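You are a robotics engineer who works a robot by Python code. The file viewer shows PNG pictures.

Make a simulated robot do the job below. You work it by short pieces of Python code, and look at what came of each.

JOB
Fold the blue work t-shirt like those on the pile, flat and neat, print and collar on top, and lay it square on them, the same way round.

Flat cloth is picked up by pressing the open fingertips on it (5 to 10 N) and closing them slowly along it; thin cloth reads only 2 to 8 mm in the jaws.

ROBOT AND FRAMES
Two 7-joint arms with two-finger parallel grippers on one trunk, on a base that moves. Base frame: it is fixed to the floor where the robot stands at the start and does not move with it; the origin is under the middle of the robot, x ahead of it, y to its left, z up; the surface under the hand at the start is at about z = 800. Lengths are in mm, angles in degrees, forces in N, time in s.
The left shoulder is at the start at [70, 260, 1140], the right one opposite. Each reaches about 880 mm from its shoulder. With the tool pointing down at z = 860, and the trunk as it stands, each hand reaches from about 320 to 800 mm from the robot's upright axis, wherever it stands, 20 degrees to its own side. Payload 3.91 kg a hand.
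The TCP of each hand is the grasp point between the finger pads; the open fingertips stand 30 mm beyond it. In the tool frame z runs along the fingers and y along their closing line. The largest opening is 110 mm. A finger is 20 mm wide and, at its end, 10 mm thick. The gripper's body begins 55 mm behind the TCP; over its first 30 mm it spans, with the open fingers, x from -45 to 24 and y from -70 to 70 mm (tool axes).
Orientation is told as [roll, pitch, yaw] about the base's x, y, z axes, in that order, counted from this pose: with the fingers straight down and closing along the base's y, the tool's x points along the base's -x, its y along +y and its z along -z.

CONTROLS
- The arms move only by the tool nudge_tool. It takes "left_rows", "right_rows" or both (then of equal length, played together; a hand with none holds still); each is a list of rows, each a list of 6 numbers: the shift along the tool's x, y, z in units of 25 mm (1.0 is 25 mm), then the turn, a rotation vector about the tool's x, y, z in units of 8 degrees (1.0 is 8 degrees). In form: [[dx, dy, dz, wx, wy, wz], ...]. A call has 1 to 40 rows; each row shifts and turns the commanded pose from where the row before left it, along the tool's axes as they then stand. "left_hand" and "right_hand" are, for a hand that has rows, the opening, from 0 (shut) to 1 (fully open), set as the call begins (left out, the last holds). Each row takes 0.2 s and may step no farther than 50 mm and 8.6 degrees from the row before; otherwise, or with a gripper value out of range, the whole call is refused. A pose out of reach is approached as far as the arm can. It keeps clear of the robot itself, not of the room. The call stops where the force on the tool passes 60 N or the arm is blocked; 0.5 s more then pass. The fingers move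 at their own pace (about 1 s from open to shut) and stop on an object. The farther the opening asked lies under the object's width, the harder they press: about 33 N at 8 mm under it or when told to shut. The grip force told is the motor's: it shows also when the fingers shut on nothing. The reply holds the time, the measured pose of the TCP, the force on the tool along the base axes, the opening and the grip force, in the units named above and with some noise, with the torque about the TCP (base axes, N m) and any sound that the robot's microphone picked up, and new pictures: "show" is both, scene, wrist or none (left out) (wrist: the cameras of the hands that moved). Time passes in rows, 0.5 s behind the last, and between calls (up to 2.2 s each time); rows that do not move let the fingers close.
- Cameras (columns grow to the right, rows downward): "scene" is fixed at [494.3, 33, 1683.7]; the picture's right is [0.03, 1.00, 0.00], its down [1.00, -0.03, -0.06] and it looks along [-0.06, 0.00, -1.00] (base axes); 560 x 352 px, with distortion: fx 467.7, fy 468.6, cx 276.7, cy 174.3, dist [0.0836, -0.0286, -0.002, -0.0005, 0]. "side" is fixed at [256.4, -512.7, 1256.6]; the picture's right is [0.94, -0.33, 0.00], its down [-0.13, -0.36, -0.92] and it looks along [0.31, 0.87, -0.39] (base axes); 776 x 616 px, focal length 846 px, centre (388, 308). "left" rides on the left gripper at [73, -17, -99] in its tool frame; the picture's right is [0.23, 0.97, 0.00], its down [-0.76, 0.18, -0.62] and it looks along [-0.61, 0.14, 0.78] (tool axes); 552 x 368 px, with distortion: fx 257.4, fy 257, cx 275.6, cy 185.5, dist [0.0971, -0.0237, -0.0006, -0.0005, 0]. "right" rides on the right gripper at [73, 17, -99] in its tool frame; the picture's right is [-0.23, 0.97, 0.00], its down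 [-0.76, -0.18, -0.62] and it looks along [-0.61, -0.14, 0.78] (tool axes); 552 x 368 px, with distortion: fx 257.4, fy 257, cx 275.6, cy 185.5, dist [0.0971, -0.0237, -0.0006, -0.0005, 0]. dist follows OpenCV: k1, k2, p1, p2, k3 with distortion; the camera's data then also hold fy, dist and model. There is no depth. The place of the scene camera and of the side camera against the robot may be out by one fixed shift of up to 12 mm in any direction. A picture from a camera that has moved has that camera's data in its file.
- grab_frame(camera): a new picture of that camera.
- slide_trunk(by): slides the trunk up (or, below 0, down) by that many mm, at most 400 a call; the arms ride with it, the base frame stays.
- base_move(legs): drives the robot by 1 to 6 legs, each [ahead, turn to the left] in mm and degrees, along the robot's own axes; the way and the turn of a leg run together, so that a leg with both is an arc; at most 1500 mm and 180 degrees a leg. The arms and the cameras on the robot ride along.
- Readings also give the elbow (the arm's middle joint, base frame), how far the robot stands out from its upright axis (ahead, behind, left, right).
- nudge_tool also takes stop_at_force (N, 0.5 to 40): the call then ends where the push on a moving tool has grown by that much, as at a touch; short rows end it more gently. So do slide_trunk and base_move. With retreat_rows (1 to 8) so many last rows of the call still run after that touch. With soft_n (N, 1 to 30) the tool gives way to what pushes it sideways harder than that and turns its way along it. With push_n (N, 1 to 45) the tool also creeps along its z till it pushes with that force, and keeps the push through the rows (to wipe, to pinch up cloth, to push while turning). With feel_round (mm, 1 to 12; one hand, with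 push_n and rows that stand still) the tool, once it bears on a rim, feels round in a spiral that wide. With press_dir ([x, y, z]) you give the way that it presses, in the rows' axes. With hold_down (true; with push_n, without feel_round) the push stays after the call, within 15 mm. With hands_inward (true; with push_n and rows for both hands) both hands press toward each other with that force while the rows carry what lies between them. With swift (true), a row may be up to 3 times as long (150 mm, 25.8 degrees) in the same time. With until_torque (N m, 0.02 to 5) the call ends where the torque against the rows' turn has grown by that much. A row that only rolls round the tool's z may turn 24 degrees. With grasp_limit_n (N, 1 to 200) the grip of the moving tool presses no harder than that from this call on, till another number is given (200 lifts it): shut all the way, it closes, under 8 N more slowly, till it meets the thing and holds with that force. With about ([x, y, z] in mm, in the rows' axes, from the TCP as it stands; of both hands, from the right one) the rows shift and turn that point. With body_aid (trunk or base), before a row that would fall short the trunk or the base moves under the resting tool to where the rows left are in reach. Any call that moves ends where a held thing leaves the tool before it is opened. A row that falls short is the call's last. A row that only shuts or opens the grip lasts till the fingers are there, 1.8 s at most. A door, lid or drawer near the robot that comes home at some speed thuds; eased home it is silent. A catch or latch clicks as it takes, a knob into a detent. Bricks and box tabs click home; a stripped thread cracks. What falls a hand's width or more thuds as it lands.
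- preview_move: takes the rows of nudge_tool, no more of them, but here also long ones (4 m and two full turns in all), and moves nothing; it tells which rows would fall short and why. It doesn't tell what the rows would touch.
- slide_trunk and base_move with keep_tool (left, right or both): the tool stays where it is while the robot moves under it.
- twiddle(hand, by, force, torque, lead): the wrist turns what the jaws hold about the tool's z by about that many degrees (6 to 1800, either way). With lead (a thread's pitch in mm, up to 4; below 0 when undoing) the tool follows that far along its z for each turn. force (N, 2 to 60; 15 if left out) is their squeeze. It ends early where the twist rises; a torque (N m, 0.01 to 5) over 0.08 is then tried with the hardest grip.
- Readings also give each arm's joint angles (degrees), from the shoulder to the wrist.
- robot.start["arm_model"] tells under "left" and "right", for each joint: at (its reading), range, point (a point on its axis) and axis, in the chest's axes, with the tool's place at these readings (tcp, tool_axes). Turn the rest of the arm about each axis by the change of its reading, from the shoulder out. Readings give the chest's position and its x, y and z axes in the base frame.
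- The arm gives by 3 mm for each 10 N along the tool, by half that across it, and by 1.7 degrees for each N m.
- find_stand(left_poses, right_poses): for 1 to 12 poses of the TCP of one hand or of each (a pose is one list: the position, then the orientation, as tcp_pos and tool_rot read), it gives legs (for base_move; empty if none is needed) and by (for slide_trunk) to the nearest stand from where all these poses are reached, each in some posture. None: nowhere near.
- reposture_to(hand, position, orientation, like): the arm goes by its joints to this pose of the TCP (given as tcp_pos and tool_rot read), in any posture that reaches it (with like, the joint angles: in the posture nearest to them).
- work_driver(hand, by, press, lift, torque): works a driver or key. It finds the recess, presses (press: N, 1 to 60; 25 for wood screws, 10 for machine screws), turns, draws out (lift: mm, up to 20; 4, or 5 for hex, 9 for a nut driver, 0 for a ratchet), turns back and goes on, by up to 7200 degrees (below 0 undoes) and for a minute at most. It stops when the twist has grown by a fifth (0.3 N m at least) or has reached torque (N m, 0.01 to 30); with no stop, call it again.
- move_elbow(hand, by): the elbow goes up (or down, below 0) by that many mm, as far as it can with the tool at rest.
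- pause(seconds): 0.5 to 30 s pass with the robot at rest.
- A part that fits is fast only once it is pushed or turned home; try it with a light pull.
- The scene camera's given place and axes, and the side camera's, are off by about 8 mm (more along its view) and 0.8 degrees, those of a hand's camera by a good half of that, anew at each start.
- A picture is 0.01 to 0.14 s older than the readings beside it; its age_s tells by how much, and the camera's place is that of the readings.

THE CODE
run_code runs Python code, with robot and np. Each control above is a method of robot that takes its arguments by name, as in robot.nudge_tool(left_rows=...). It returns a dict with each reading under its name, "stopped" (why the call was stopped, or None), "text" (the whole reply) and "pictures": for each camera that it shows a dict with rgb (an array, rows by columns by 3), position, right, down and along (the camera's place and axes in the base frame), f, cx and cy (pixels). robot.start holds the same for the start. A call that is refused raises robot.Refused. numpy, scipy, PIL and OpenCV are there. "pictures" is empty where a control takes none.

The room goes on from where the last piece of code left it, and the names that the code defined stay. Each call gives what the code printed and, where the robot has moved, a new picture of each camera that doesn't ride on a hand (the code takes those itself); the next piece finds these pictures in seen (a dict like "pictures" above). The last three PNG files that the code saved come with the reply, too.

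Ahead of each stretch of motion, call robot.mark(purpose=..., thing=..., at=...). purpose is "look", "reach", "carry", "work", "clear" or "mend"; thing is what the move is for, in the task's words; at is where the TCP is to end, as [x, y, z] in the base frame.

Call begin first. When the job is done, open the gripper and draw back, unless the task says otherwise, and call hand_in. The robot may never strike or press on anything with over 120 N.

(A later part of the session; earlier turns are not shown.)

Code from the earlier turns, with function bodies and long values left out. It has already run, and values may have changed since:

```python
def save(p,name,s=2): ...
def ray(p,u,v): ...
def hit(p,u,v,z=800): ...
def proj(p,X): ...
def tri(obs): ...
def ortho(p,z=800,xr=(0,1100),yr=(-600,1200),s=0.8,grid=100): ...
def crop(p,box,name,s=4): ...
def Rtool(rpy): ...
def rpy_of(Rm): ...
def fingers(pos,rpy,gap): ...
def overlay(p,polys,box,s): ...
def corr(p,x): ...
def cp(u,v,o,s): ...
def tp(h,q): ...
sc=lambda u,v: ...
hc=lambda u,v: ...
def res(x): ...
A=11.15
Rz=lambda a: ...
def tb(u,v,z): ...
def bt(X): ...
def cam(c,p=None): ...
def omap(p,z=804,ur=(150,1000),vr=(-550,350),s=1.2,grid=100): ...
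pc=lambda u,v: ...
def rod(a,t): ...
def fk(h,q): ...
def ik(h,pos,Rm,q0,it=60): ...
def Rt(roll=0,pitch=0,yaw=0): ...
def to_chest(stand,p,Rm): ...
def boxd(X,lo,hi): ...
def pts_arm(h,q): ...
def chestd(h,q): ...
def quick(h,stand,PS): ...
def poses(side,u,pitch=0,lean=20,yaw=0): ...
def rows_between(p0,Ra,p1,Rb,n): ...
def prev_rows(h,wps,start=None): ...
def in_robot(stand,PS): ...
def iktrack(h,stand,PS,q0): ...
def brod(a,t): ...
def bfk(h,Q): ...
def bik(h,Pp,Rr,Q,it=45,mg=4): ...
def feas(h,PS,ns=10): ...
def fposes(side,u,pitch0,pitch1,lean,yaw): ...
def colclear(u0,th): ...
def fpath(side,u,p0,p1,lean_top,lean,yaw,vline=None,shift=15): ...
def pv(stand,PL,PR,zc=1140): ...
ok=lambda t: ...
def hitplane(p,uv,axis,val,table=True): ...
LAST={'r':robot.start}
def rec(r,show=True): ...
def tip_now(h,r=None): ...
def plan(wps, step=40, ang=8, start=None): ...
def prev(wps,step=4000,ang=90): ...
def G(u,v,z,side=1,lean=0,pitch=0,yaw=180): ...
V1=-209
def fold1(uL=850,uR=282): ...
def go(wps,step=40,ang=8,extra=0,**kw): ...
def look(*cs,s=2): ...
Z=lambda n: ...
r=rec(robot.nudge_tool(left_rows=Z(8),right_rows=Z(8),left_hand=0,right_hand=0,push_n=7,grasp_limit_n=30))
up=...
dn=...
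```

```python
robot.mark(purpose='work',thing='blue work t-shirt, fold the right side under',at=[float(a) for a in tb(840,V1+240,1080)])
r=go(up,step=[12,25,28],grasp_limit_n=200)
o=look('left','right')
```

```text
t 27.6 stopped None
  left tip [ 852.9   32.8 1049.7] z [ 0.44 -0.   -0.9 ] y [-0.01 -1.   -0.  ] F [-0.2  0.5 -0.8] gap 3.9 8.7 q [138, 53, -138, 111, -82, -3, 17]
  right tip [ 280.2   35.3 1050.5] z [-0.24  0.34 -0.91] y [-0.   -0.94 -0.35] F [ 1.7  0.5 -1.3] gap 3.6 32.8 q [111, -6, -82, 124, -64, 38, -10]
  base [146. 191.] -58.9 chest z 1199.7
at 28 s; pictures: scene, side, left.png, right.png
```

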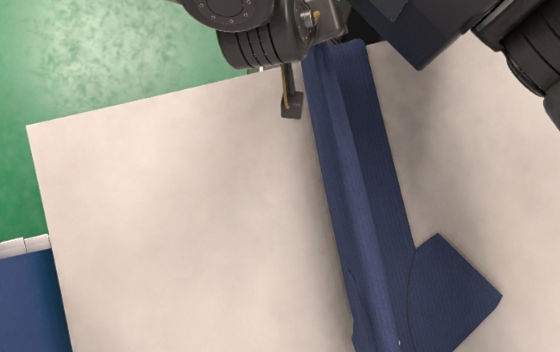

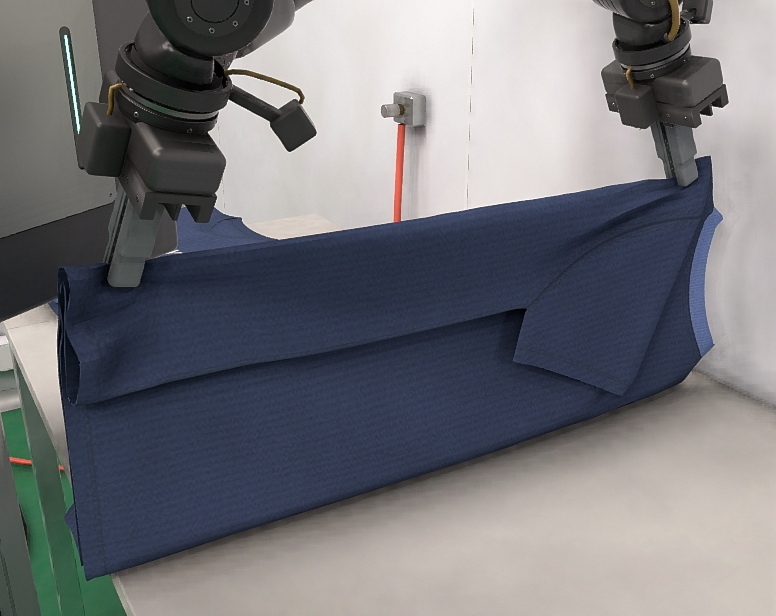

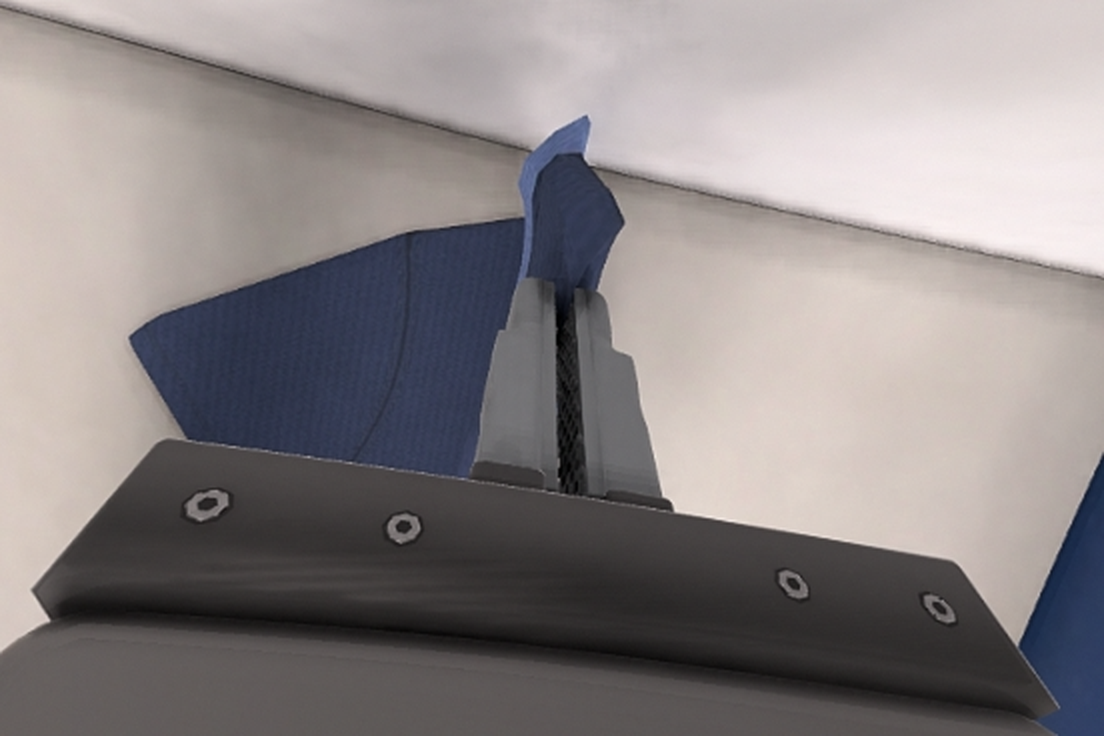

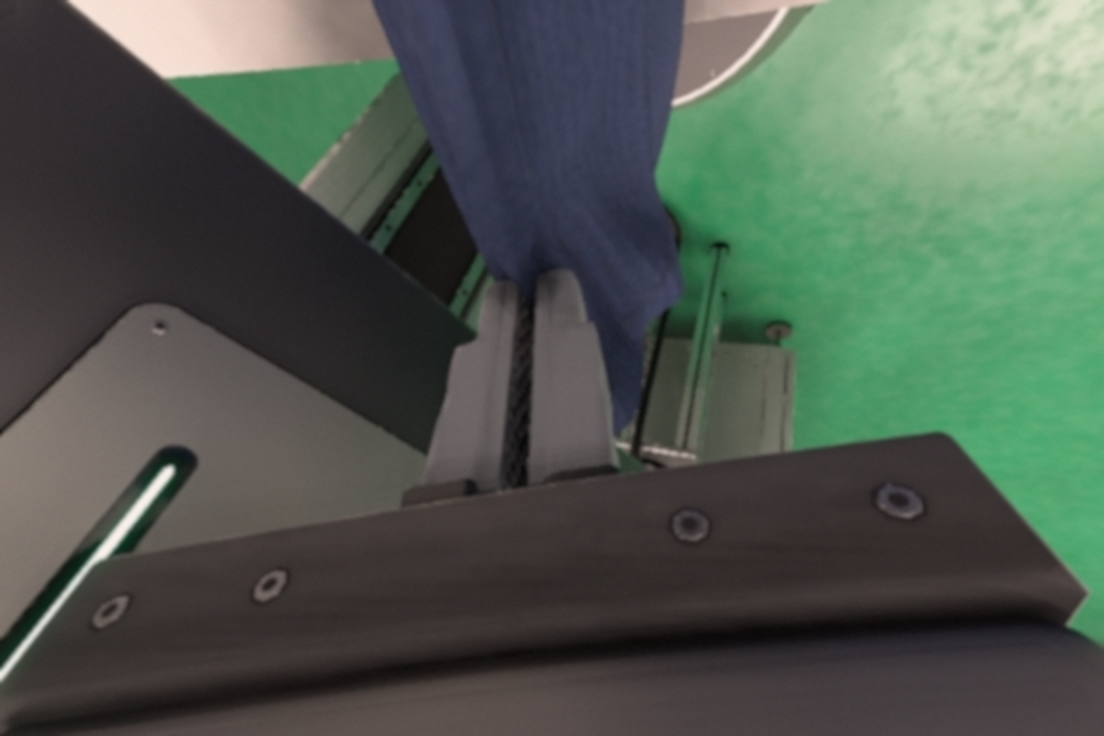

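```python
for vend,ln,pt in[(-234,10,32),(-234,5,30),(-234,0,26),(-234,0,30),(-234,10,38),(-228,5,30)]:
    dn=dict(left=[G(853,V1+120,928,-1,ln/2,(26+pt)/2),G(853,V1+8,830,-1,ln,pt),G(853,vend,814,-1,ln,pt)],right=[G(281,V1+120,928,-1,20,-14),G(281,V1+8,830,-1,20,-14),G(281,vend,812,-1,20,-14)])
    print(vend,ln,pt,prev(dn,25,8)[0][:130])
Sn=cam('scene');Dn=cam('side')
for n,o_ in{'flap armpit':[(Sn,348,268),(Dn,527,309)]}.items():print(n,bt(tri(o_)[0]),tri(o_)[1])
for n,uv in{'sleeve tip':(626,395),'slv low':(513,362),'hem corner':(78,404),'mid edge':(300,360),'ridge':(400,222)}.items():print(n,hitplane(Dn,uv,1,15))
```

```text
-234 10 32 left hand would fall short: row 16 (row 16: joint 3 at its end (1 is at the shoulder); short by 14.0 mm and 0.0 degrees; another p
-234 5 30 every row is in reach
-234 0 26 every row is in reach
-234 0 30 every row is in reach
-234 10 38 left hand would fall short: row 16 (row 16: joint 3 at its end (1 is at the shoulder); short by 5.0 mm and 0.0 degrees; another po
-228 5 30 every row is in reach
flap armpit [624.99605713   7.53208834 961.54651125] [array([-2.2,  4.8]), array([-8.8,  0.1])]
sleeve tip [789.  15. 824.]
slv low [629.  15. 904.]
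hem corner [238.  15. 970.]
mid edge [409.  15. 961.]
ridge [ 502.   15. 1061.]
at 29 s; pictures: scene, side
```

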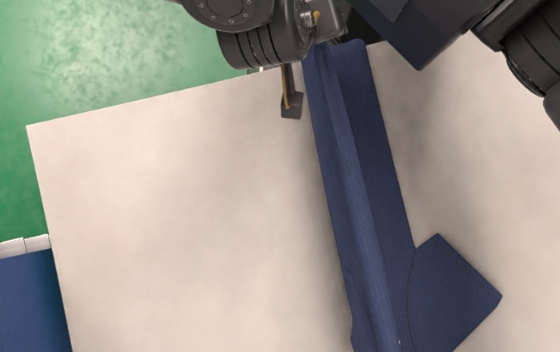

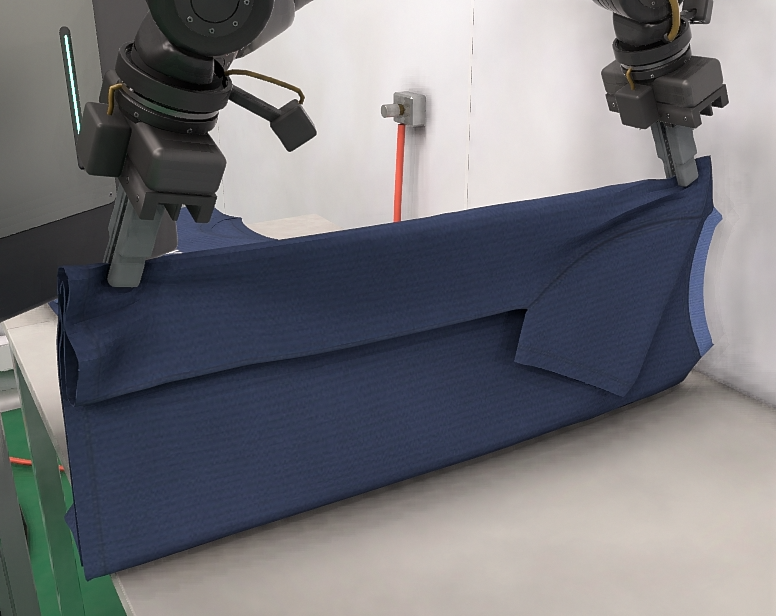

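```python
robot.mark(purpose='work',thing='blue work t-shirt, fold the right side under',at=[float(a) for a in tb(838,-236,840)])
dn=dict(left=[G(853,V1+200,1012,-1,1,26),G(853,V1+90,900,-1,3,28),G(853,V1+40,860,-1,4,29)],right=[G(281,V1+200,1012,-1,20,-14),G(281,V1+90,900,-1,20,-14),G(281,V1+40,860,-1,20,-14)])
r=go(dn,step=[20,23,17])
o=look('left','right')
```

```text
t 32.8 stopped None
  left tip [ 855.5 -168.5  860.1] z [ 0.48  0.06 -0.87] y [ 0.   -1.   -0.06] F [-1.  -0.7  0.7] gap 3.9 9.0 q [97, 23, -129, 63, -69, -6, 11]
  right tip [ 279.2 -171.5  861.1] z [-0.24  0.33 -0.91] y [ 0.   -0.94 -0.34] F [ 1.6  0.6 -0.6] gap 3.6 33.7 q [96, 7, -112, 102, -69, 26, -58]
  base [146. 191.] -58.9 chest z 1199.6
at 33 s; pictures: scene, side, left.png, right.png
```

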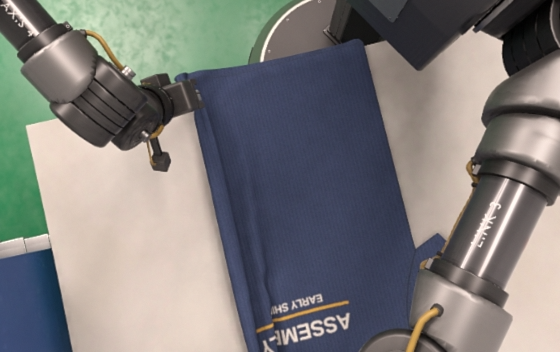

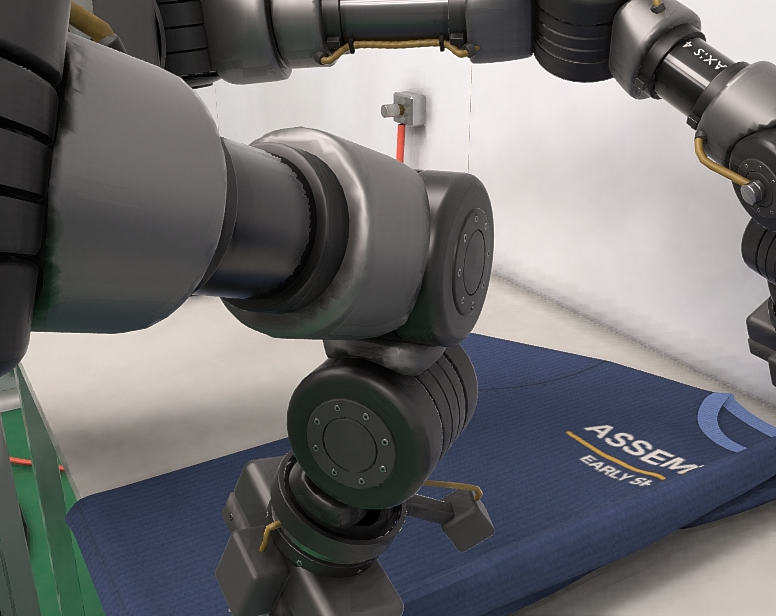

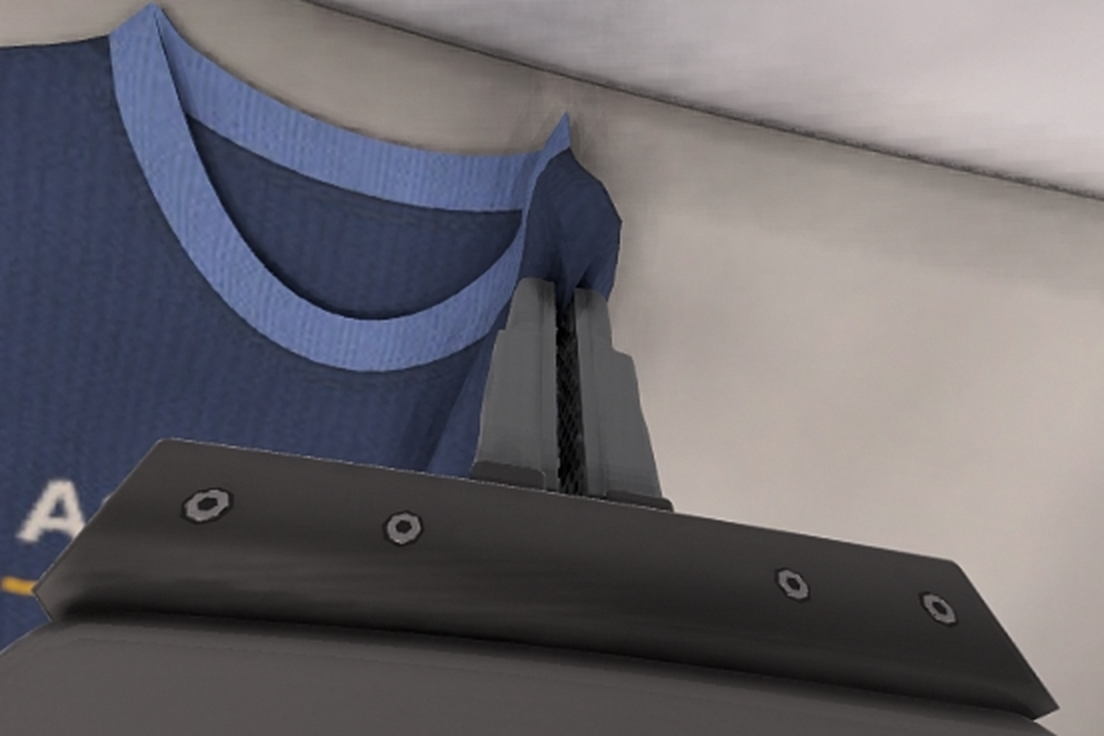

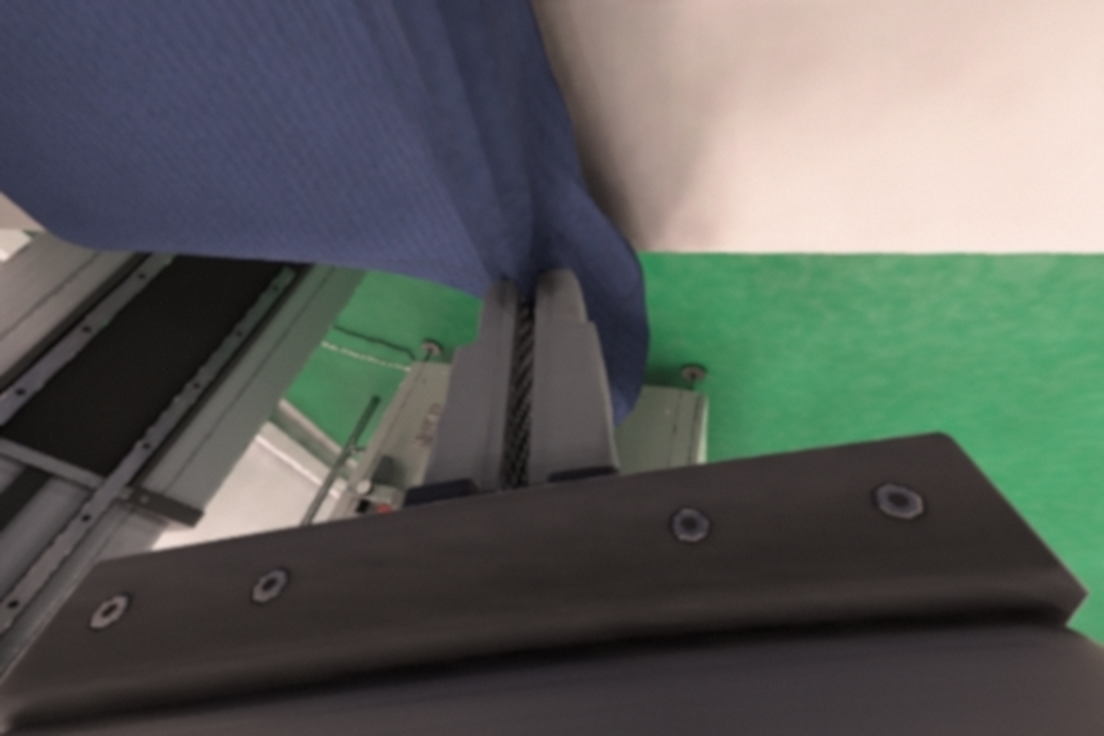

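```python
dn=dict(left=[G(854,V1-2,830,-1,4,30),G(854,-236,815,-1,4,30)],right=[G(280,V1-2,828,-1,20,-14),G(280,-236,812,-1,20,-14)])
r=go(dn,step=[18,12])
o=look('left','right')
```

```text
t 35.0 stopped None
  left tip [ 853.1 -234.9  816.3] z [ 0.5   0.06 -0.86] y [ 0.   -1.   -0.07] F [-0.4 -0.5 -0.4] gap 3.9 8.8 q [83, 5, -127, 20, -67, 1, -8]
  right tip [ 282.9 -236.9  811.9] z [-0.24  0.33 -0.91] y [-0.   -0.94 -0.34] F [-0.1  0.5  0.3] gap 3.7 32.9 q [93, 7, -120, 87, -68, 28, -73]
  base [146. 191.] -58.9 chest z 1199.7
at 35 s; pictures: scene, side, left.png, right.png
```

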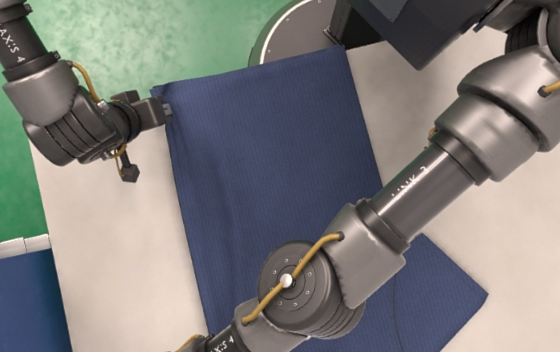

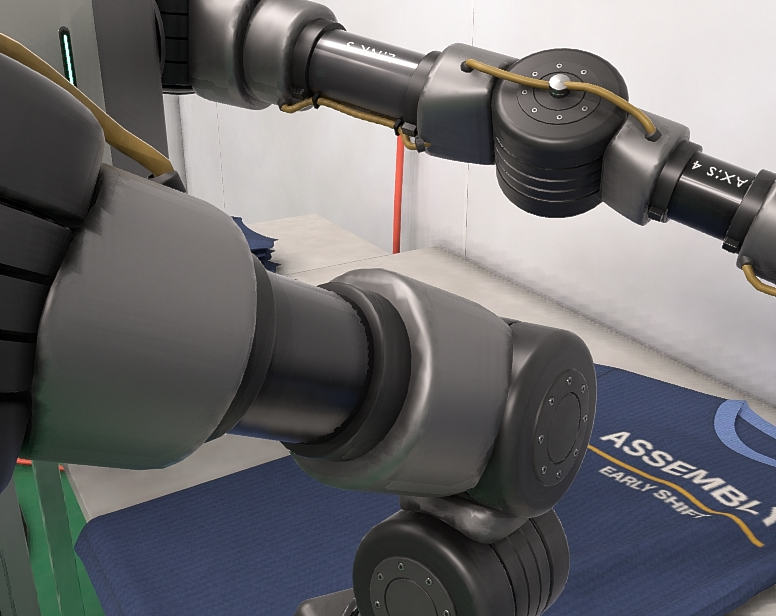

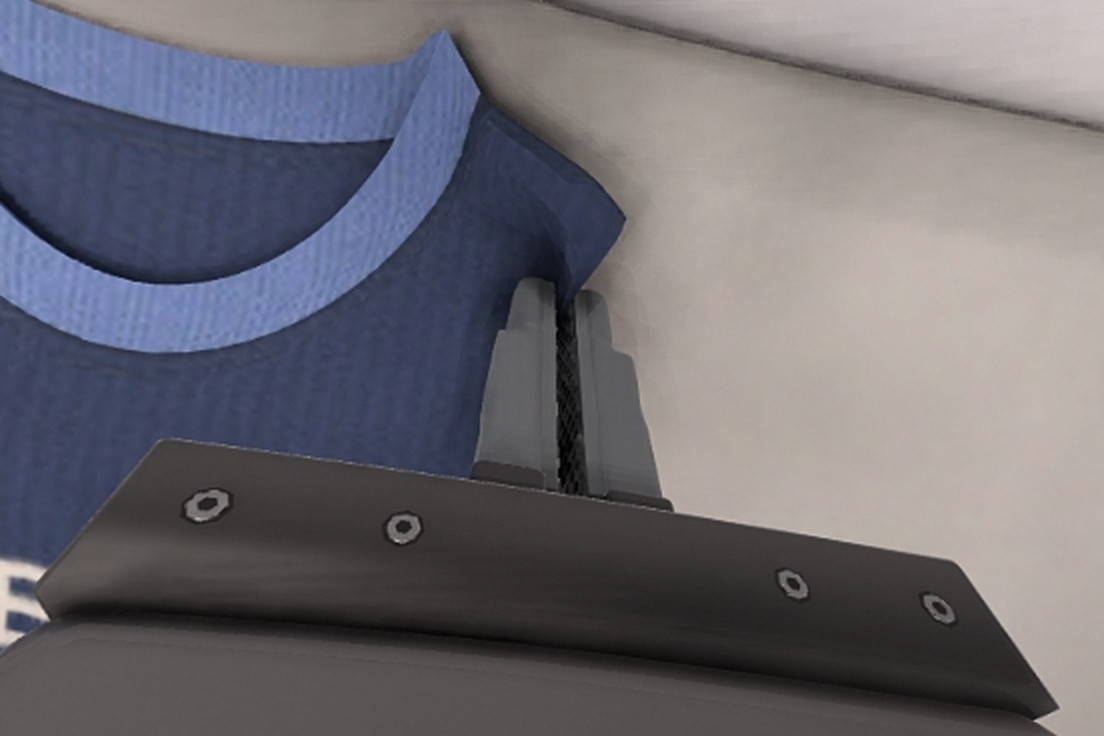

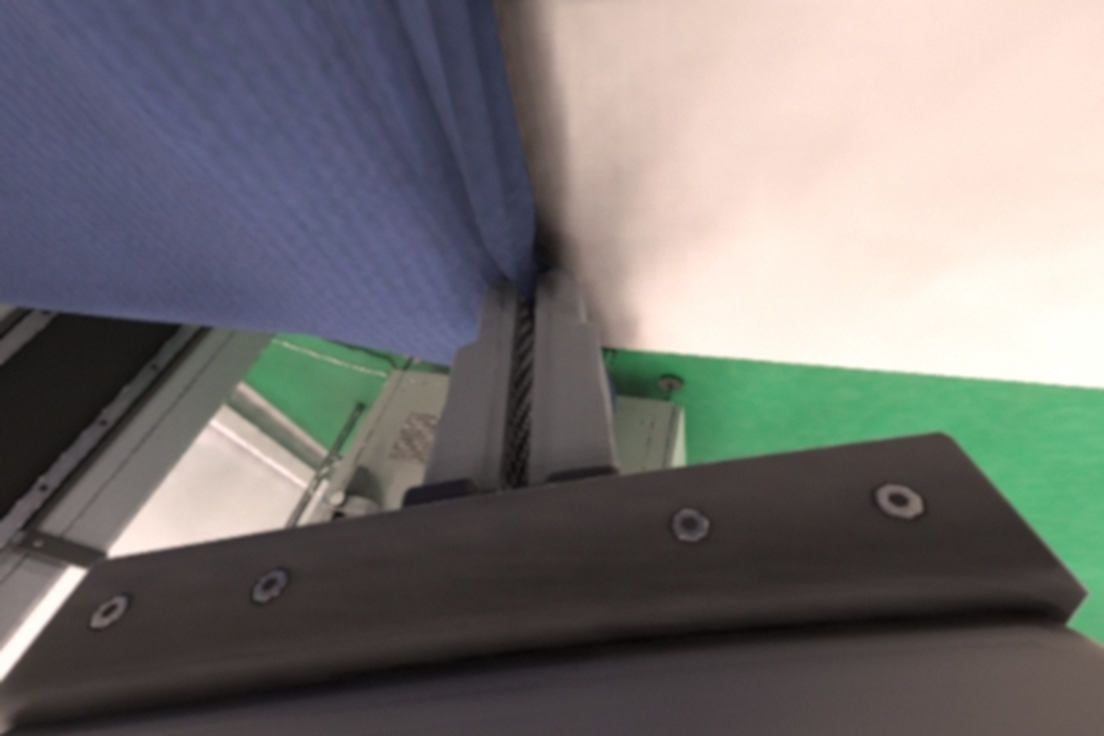

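```python
robot.mark(purpose='clear',thing='blue work t-shirt',at=[float(a) for a in tb(835,-150,930)])
w=dict(left=[G(850,-234,835,-1,3,30),G(845,-215,880,-1,0,24),G(845,-130,905,-1,0,16)],right=[G(284,-243,832,-1,18,-12),G(284,-235,880,-1,8,-5),G(284,-130,905,-1,0,0)])
rows,e=plan(w,[12,25,35])
for k in rows:rows[k]=Z(3)+rows[k]
print(robot.preview_move(**rows)['text'])
r=rec(robot.nudge_tool(**rows,left_hand=24/110,right_hand=24/110))
o=look('left','right');Sn=cam('scene');save(omap(Sn),'a.png',1)
```

```text
every row is in reach
t 38.9 stopped None
  left tip [ 845.  -131.6  904.1] z [ 0.28  0.   -0.96] y [ 0. -1. -0.] F [-0.3  0.5  0.4] gap 23.8 0.0 q [101, 36, -117, 73, -74, -2, 6]
  right tip [ 281.5 -129.3  904. ] z [ 0.01  0.   -1.  ] y [ 0. -1. -0.] F [-0.7 -0.2  0.5] gap 23.8 0.1 q [104, 2, -107, 129, -68, 1, -24]
  base [146. 191.] -58.9 chest z 1199.8
at 39 s; pictures: scene, side, left.png, right.png, a.png
```

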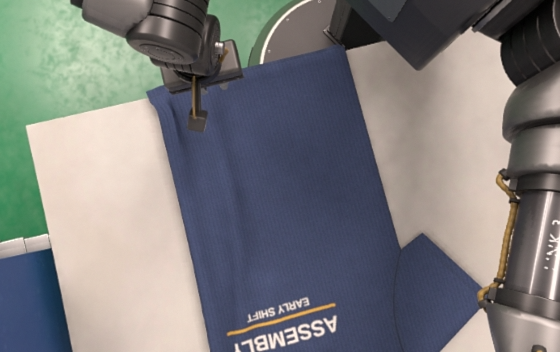

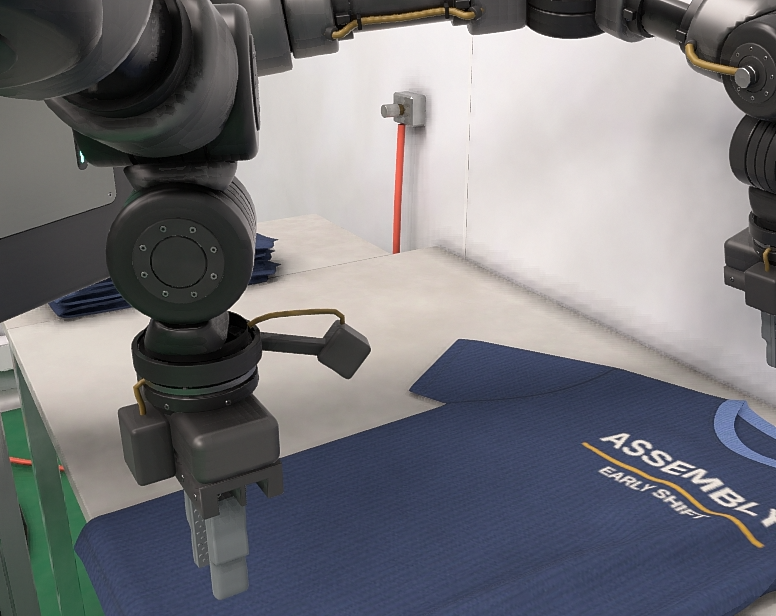

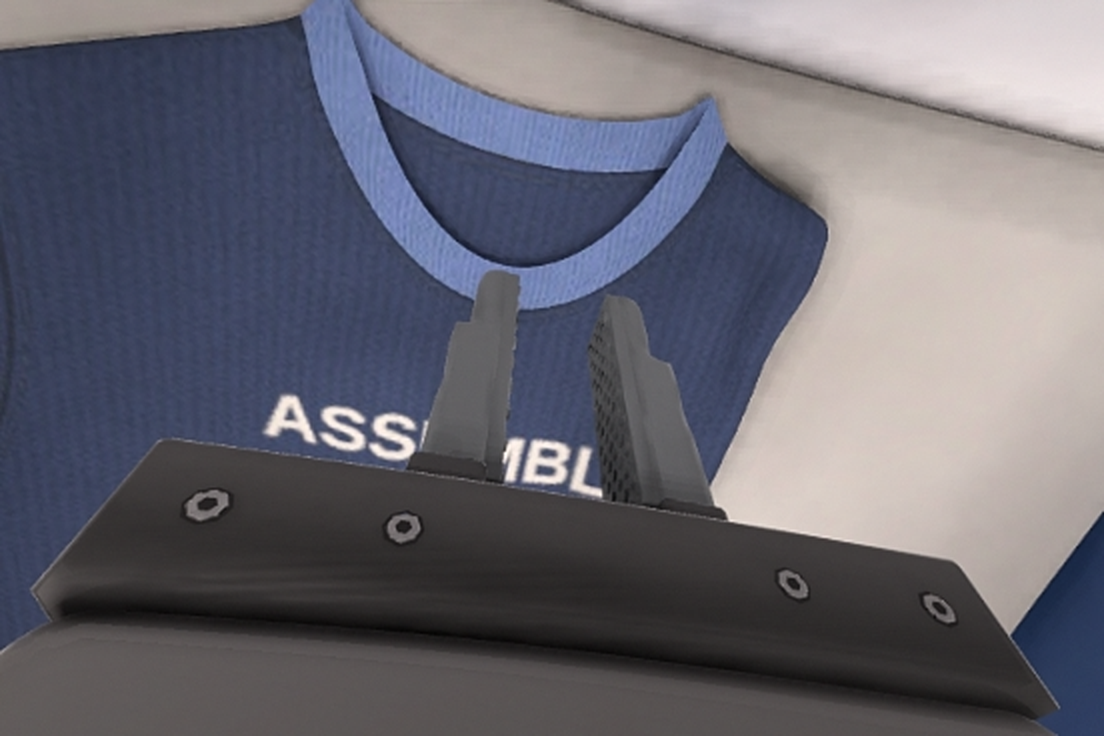

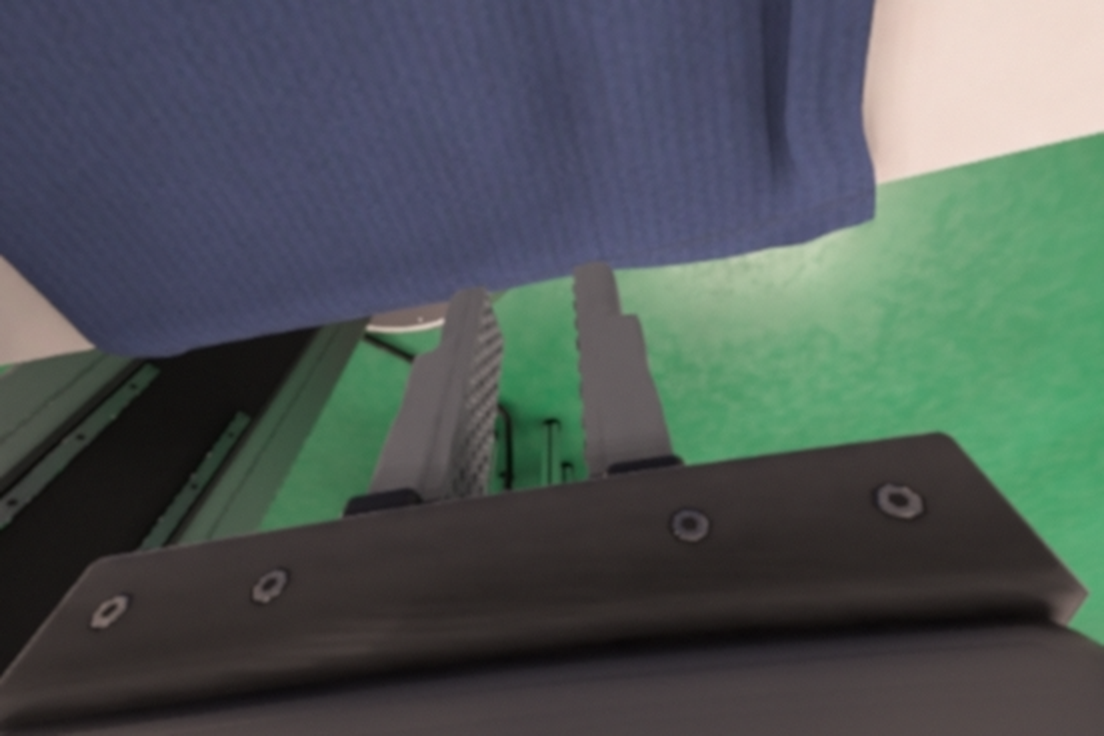

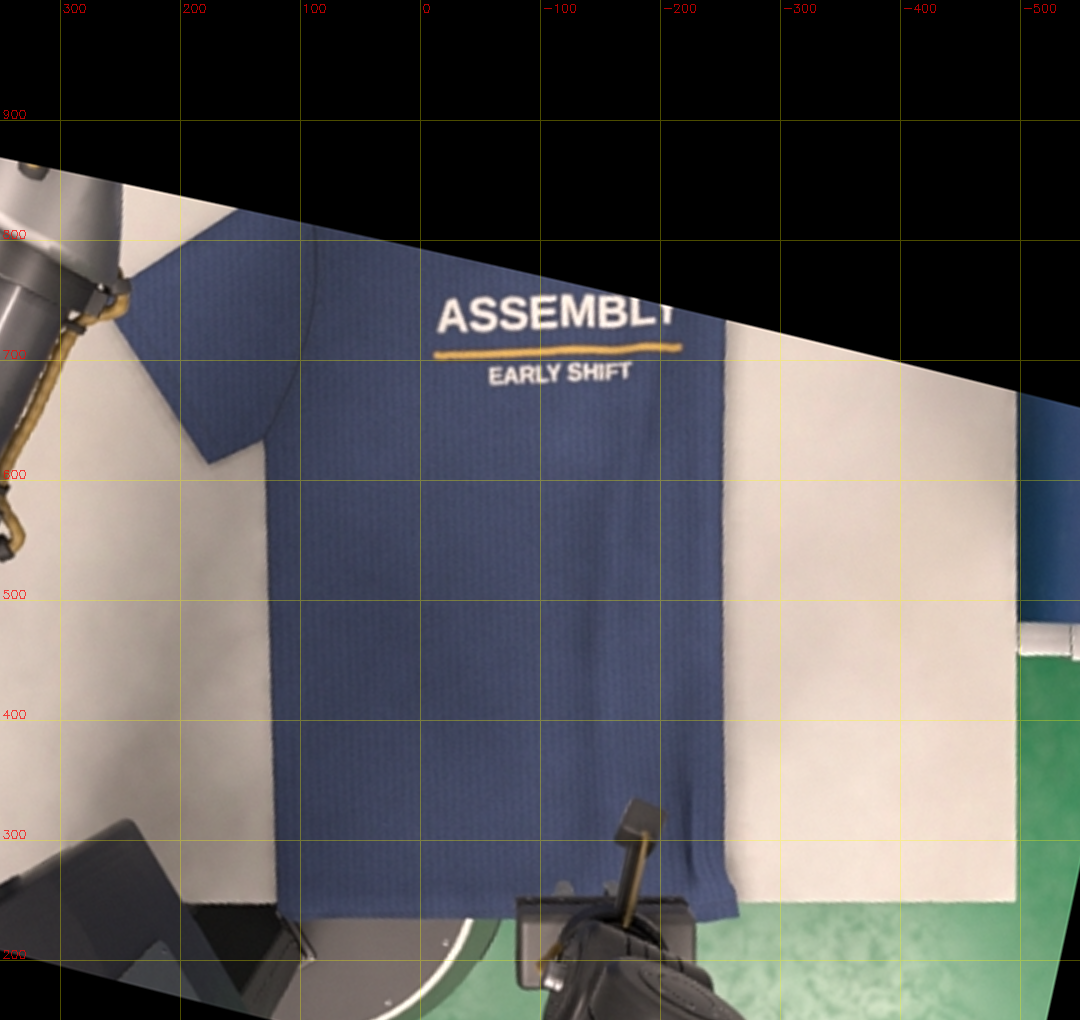

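```python
Lc=o['left'];Dn=cam('side')
for n,uv,z in[('neckR',(712,96),812),('cornerR',(828,230),812),('edgeR',(740,430),808),('collar low',(535,309),806),('neckL base',(303,17),804),('neckR base',(727,142),812)]:print(n,bt(hit(Lc,*hc(*uv),z)).round())
print('shL',bt(hit(Dn,616,367,804)).round(),'neckL',bt(hit(Dn,746,400,804)).round(),'slv',bt(hit(Dn,458,339,804)).round())
r=LAST['r'];cur=np.r_[bt([*r['robot x, y, heading'][:2],0])[:2],r['robot x, y, heading'][2]-A]
def moved(wps,ahead=0,turn=0,dz=0):
    # waypoints as they would stand to the robot after turning and then driving
    r=LAST['r'];c=bt([*r['robot x, y, heading'][:2],0]);th=r['robot x, y, heading'][2]-A
    c2=c+ahead*np.array([np.cos(np.radians(th+turn)),np.sin(np.radians(th+turn)),0])+[0,0,dz]
    return {h:[(Rz(-turn)@(p-c2)+c,Rz(-turn)@Rm) for p,Rm in wps[h]] for h in wps}
def fold2(vL=24,vR=11,pl=12,lnL=15,lnR=5,pL=28):
    Lw=[G(848,vL,850,1,0,pl),G(848,vL,803,1,0,pl),G(850,vL-125,925,1,0,20),G(850,vL-255,1050,1,0,pL),G(850,vL-125,925,1,lnL/2,pL),G(850,vL,812,1,lnL,pL)]
    Rw=[G(281,vR,850,1),G(281,vR,803,1),G(281,vR-125,925,1,0,-7),G(281,vR-255,1050,1,5,-14),G(281,vR-125,925,1,lnR,-14),G(281,vR,812,1,lnR,-14)]
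    return dict(left=Lw,right=Rw)
for ah,tu in[(0,0),(-30,0),(-50,0),(-70,0),(-50,-4),(-70,-4)]:
    t,e=prev(moved(fold2(),ah,tu),60,12);print(ah,tu,e,[l[:140] for l in t.split('\n')])
```

```text
neckR [ 922. -186.  812.]
cornerR [ 883. -257.  812.]
edgeR [ 776. -258.  808.]
collar low [ 819. -135.  806.]
neckL base [910. -26. 804.]
neckR base [ 908. -199.  812.]
shL [860.  98. 804.] neckL [923. -37. 804.] slv [745. 264. 804.]
0 0 [3, 4, 7, 10, 14, 17] ['right hand would fall short: row 17 (row 17: joint 2, 5 at its end (1 is at the shoulder); short by 20.0 mm and 0.0 degrees; the last pose i']
-30 0 [3, 4, 7, 10, 14, 17] ['every row is in reach']
-50 0 [3, 4, 7, 10, 14, 17] ['left hand would fall short: row 10 (row 10: joint 3 at its end (1 is at the shoulder); short by 28.0 mm and 1.0 degrees; another posture of ']
-70 0 [2, 3, 6, 9, 13, 16] ['left hand would fall short: row 8, 9 (row 8: joint 3 at its end (1 is at the shoulder); short by 4.0 mm and 0.0 degrees; another posture of ']
-50 -4 [3, 4, 7, 10, 14, 17] ['right hand would fall short: row 17 (row 17: joint 2, 5 at its end (1 is at the shoulder); short by 8.0 mm and 0.0 degrees; the last pose is']
-70 -4 [3, 4, 7, 10, 14, 17] ['left hand would fall short: row 10 (row 10: joint 3 at its end (1 is at the shoulder); short by 30.0 mm and 1.0 degrees; another posture of ']
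at 39 s; pictures: scene, side
```

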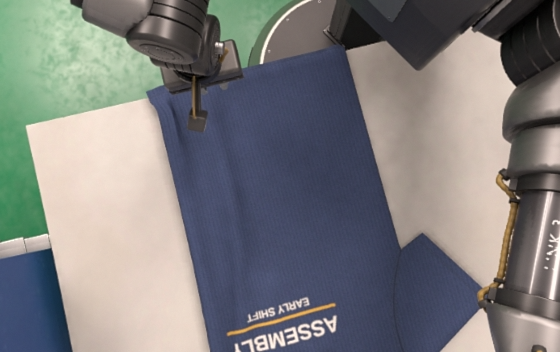

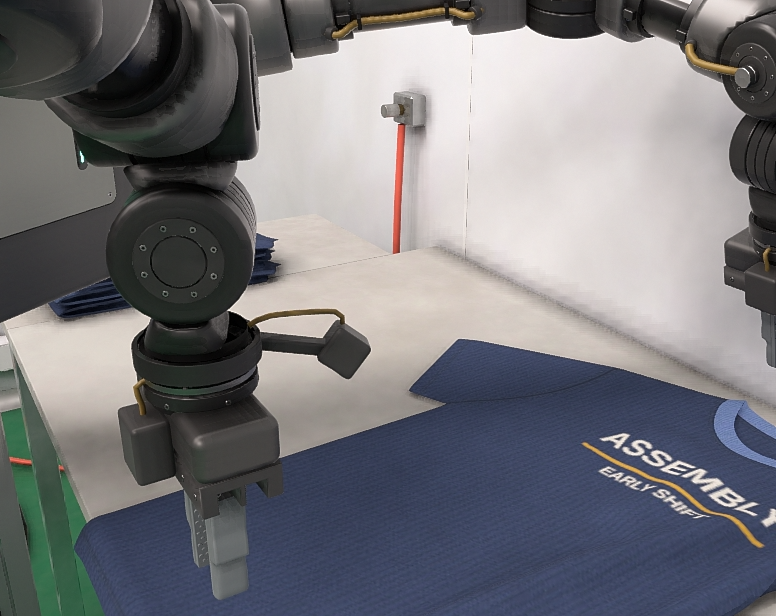

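```python
def fold2(vL=28,vR=20,pl=12,lnL=10,lnR=0,pL=30,pR=14,ltop=0):
    a,b=vL-20,vR-20
    Lw=[G(848,vL,850,1,0,pl),G(848,vL,803,1,0,pl),G(848,a,803,1,0,pl),G(850,a-115,925,1,0,20),G(850,a-240,1050,1,ltop,pL),G(850,a-90,900,1,lnL/2,pL),G(850,a+26,814,1,lnL,pL)]
    Rw=[G(281,vR,850,1),G(281,vR,803,1),G(281,b,803,1),G(280,b-115,925,1,0,-7),G(280,b-240,1050,1,5,-pR),G(280,b-90,900,1,lnR,-pR),G(280,b+26,812,1,lnR,-pR)]
    return dict(left=Lw,right=Rw)
for ah,tu in[(0,0),(-20,0),(-30,0),(-40,0),(-50,0),(-30,3),(-40,-2)]:
  for kw in[{},dict(ltop=12,lnL=15,pR=20)]:
    t,e=prev(moved(fold2(**kw),ah,tu),45,10);print(ah,tu,kw,e,[l[:125] for l in t.split('\n')])
```

```text
0 0 {} [4, 6, 7, 11, 15, 20, 24] ['every row is in reach']
0 0 {'ltop': 12, 'lnL': 15, 'pR': 20} [4, 6, 7, 11, 15, 20, 24] ['right hand would fall short: row 24 (row 24: joint 2, 5 at its end (1 is at the shoulder); short by 14.0 mm and 0.0 degrees; ']
-20 0 {} [4, 6, 7, 11, 15, 20, 24] ['every row is in reach']
-20 0 {'ltop': 12, 'lnL': 15, 'pR': 20} [4, 6, 7, 11, 15, 20, 24] ['every row is in reach']
-30 0 {} [4, 6, 7, 11, 15, 20, 24] ['every row is in reach']
-30 0 {'ltop': 12, 'lnL': 15, 'pR': 20} [4, 6, 7, 11, 15, 20, 24] ['every row is in reach']
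-40 0 {} [4, 6, 7, 11, 15, 20, 24] ['left hand would fall short: row 15 (row 15: joint 3 at its end (1 is at the shoulder); short by 7.0 mm and 0.0 degrees; anoth']
-40 0 {'ltop': 12, 'lnL': 15, 'pR': 20} [4, 6, 7, 11, 15, 20, 24] ['every row is in reach']
-50 0 {} [3, 5, 6, 10, 14, 19, 23] ['left hand would fall short: row 14 (row 14: joint 3 at its end (1 is at the shoulder); short by 23.0 mm and 1.0 degrees; anot']
-50 0 {'ltop': 12, 'lnL': 15, 'pR': 20} [3, 5, 6, 10, 14, 19, 23] ['every row is in reach']
-30 3 {} [3, 5, 6, 10, 14, 19, 23] ['left hand would fall short: row 14 (row 14: joint 3 at its end (1 is at the shoulder); short by 12.0 mm and 1.0 degrees; anot']
-30 3 {'ltop': 12, 'lnL': 15, 'pR': 20} [3, 5, 6, 10, 14, 19, 23] ['every row is in reach']
-40 -2 {} [4, 6, 7, 11, 15, 20, 24] ['every row is in reach']
-40 -2 {'ltop': 12, 'lnL': 15, 'pR': 20} [4, 6, 7, 11, 15, 20, 24] ['right hand would fall short: row 24 (row 24: joint 2, 5 at its end (1 is at the shoulder); short by 7.0 mm and 0.0 degrees; t']
at 39 s; pictures: scene, side
```

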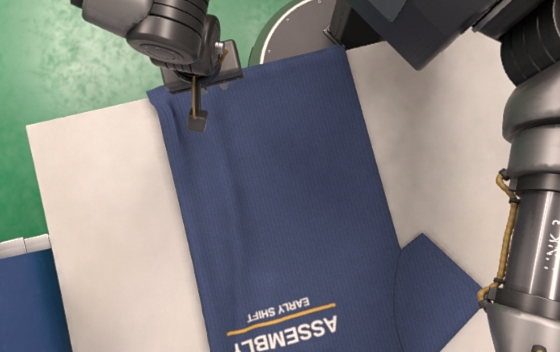

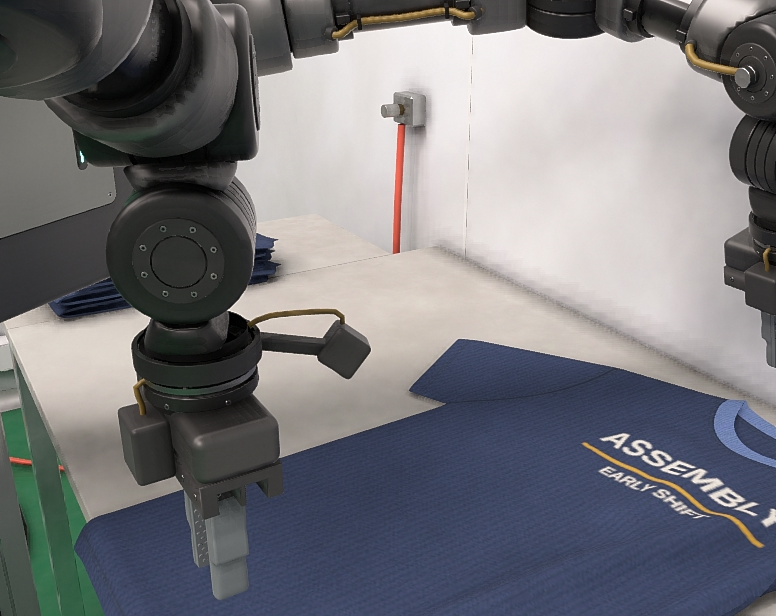

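```python
vL,vR=28,20
robot.mark(purpose='reach',thing='blue work t-shirt, pinch the left fold line',at=[float(a) for a in tb(840,vL,833)])
r=go(dict(left=[G(846,-30,875,1,0,13),G(846,vL,835,1,0,12),G(846,vL,811,1,0,12)],right=[G(281,-35,875,1),G(281,vR,835,1),G(281,vR,810,1)]),step=[36,25,13],left_hand=46/110,right_hand=46/110)
r=go(dict(left=[G(846,vL,805,1,0,12)],right=[G(281,vR,803.5,1)]),step=8,extra=3,push_n=7)
o=look('left','right')
```

```text
t 41.2 stopped None
  left tip [845.3  29.6 810.8] z [ 0.21 -0.   -0.98] y [-0.01 -1.    0.  ] F [0.1 0.5 0.5] gap 45.8 0.1 q [96, 59, -120, 95, -65, -11, 4]
  right tip [281.2  20.4 811.6] z [ 0.  0. -1.] y [ 0. -1. -0.] F [-0.  -0.1  0. ] gap 46.0 0.0 q [90, -24, -113, 127, -70, -14, -1]
  base [146. 191.] -58.9 chest z 1199.0
t 42.3 stopped None
  left tip [846.8  28.2 804.1] z [ 0.2   0.   -0.98] y [ 0. -1.  0.] F [0.7 0.7 8.9] gap 45.8 0.0 q [94, 58, -120, 93, -64, -11, 4]
  right tip [281.2  21.1 803.6] z [-0.  0. -1.] y [ 0. -1. -0.] F [ 1.1 -0.3  6.8] gap 46.0 0.0 q [89, -24, -115, 126, -70, -14, -2]
  base [146. 191.] -58.9 chest z 1198.9
at 43 s; pictures: scene, side, left.png, right.png
```

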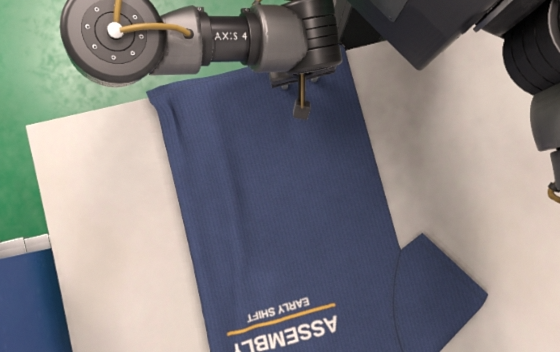

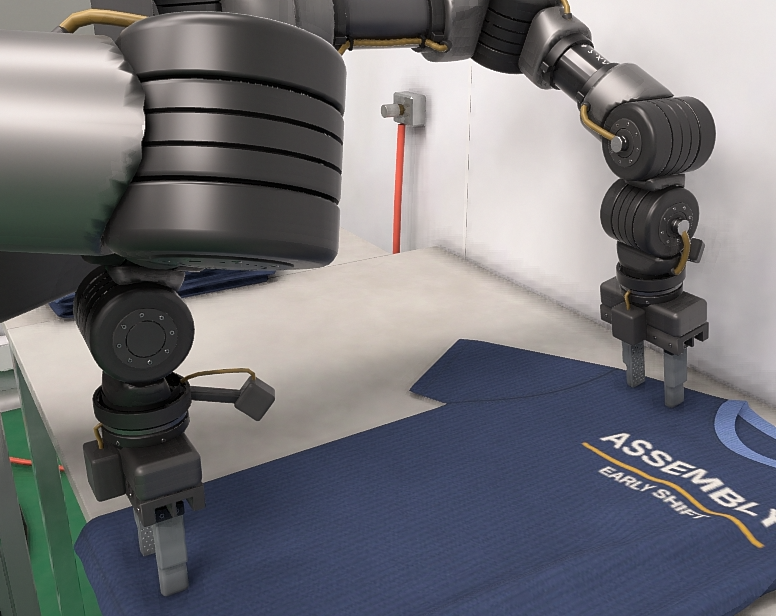

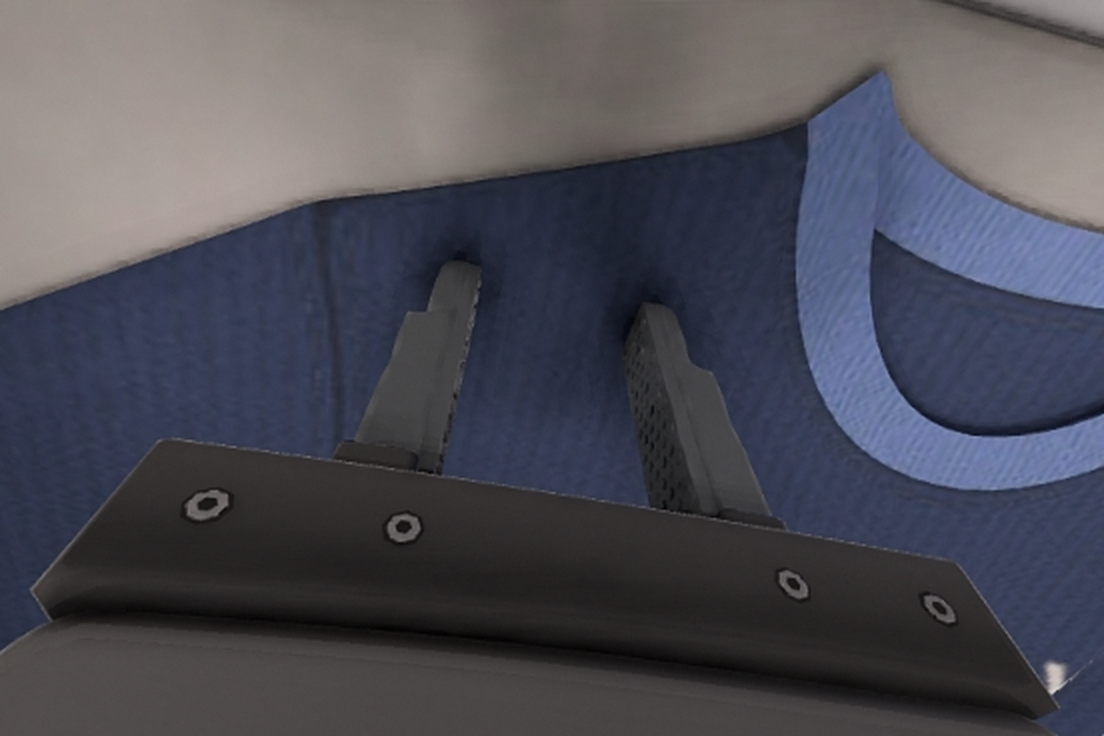

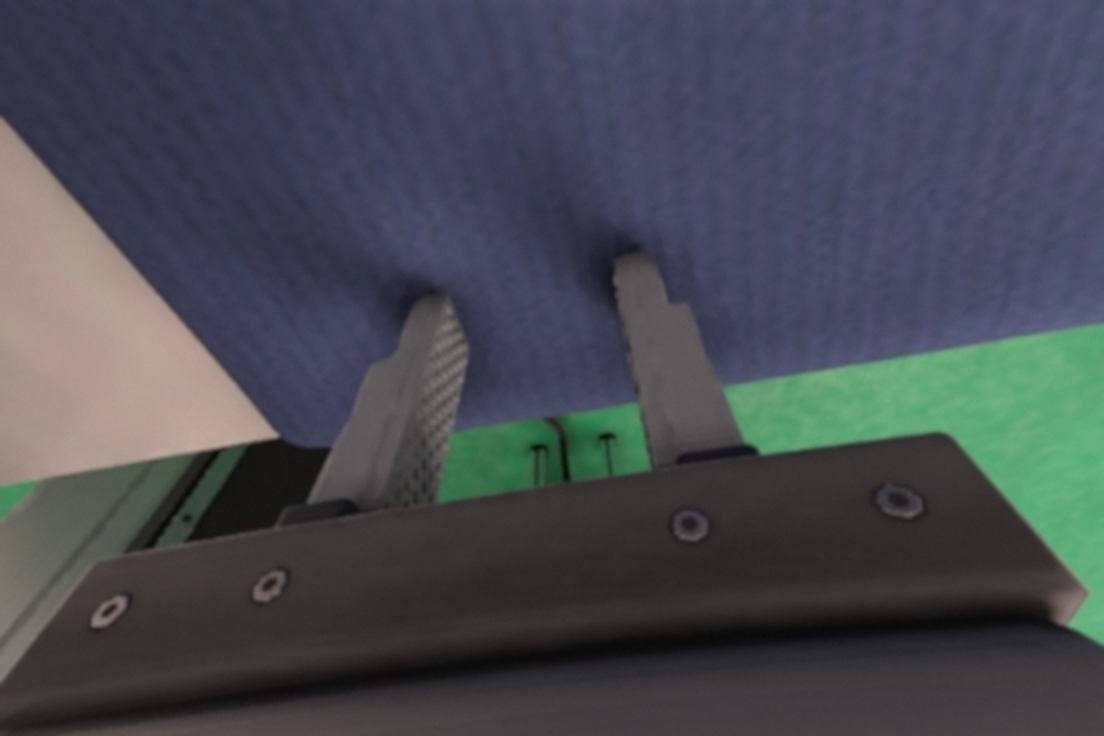

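```python
rows=[[0,4/25,0,0,0,0]]*5+Z(3)
r=rec(robot.nudge_tool(left_rows=rows,right_rows=rows,left_hand=0,right_hand=0,push_n=7,grasp_limit_n=30))
o=look('left','right');Sn=cam('scene');save(omap(Sn),'a.png',1)
```

```text
t 44.7 stopped None
  left tip [848.6   8.5 804.1] z [ 0.21  0.   -0.98] y [ 0.01 -1.    0.  ] F [0.4 1.2 6.4] gap 3.9 33.5 q [94, 56, -120, 91, -64, -10, 4]
  right tip [280.5   1.3 801.8] z [-0.  0. -1.] y [-0. -1. -0.] F [-0.4  1.2  6.2] gap 3.5 33.1 q [90, -20, -115, 126, -70, -14, -5]
  base [146. 191.] -58.9 chest z 1198.9
at 45 s; pictures: scene, side, left.png, right.png, a.png
```

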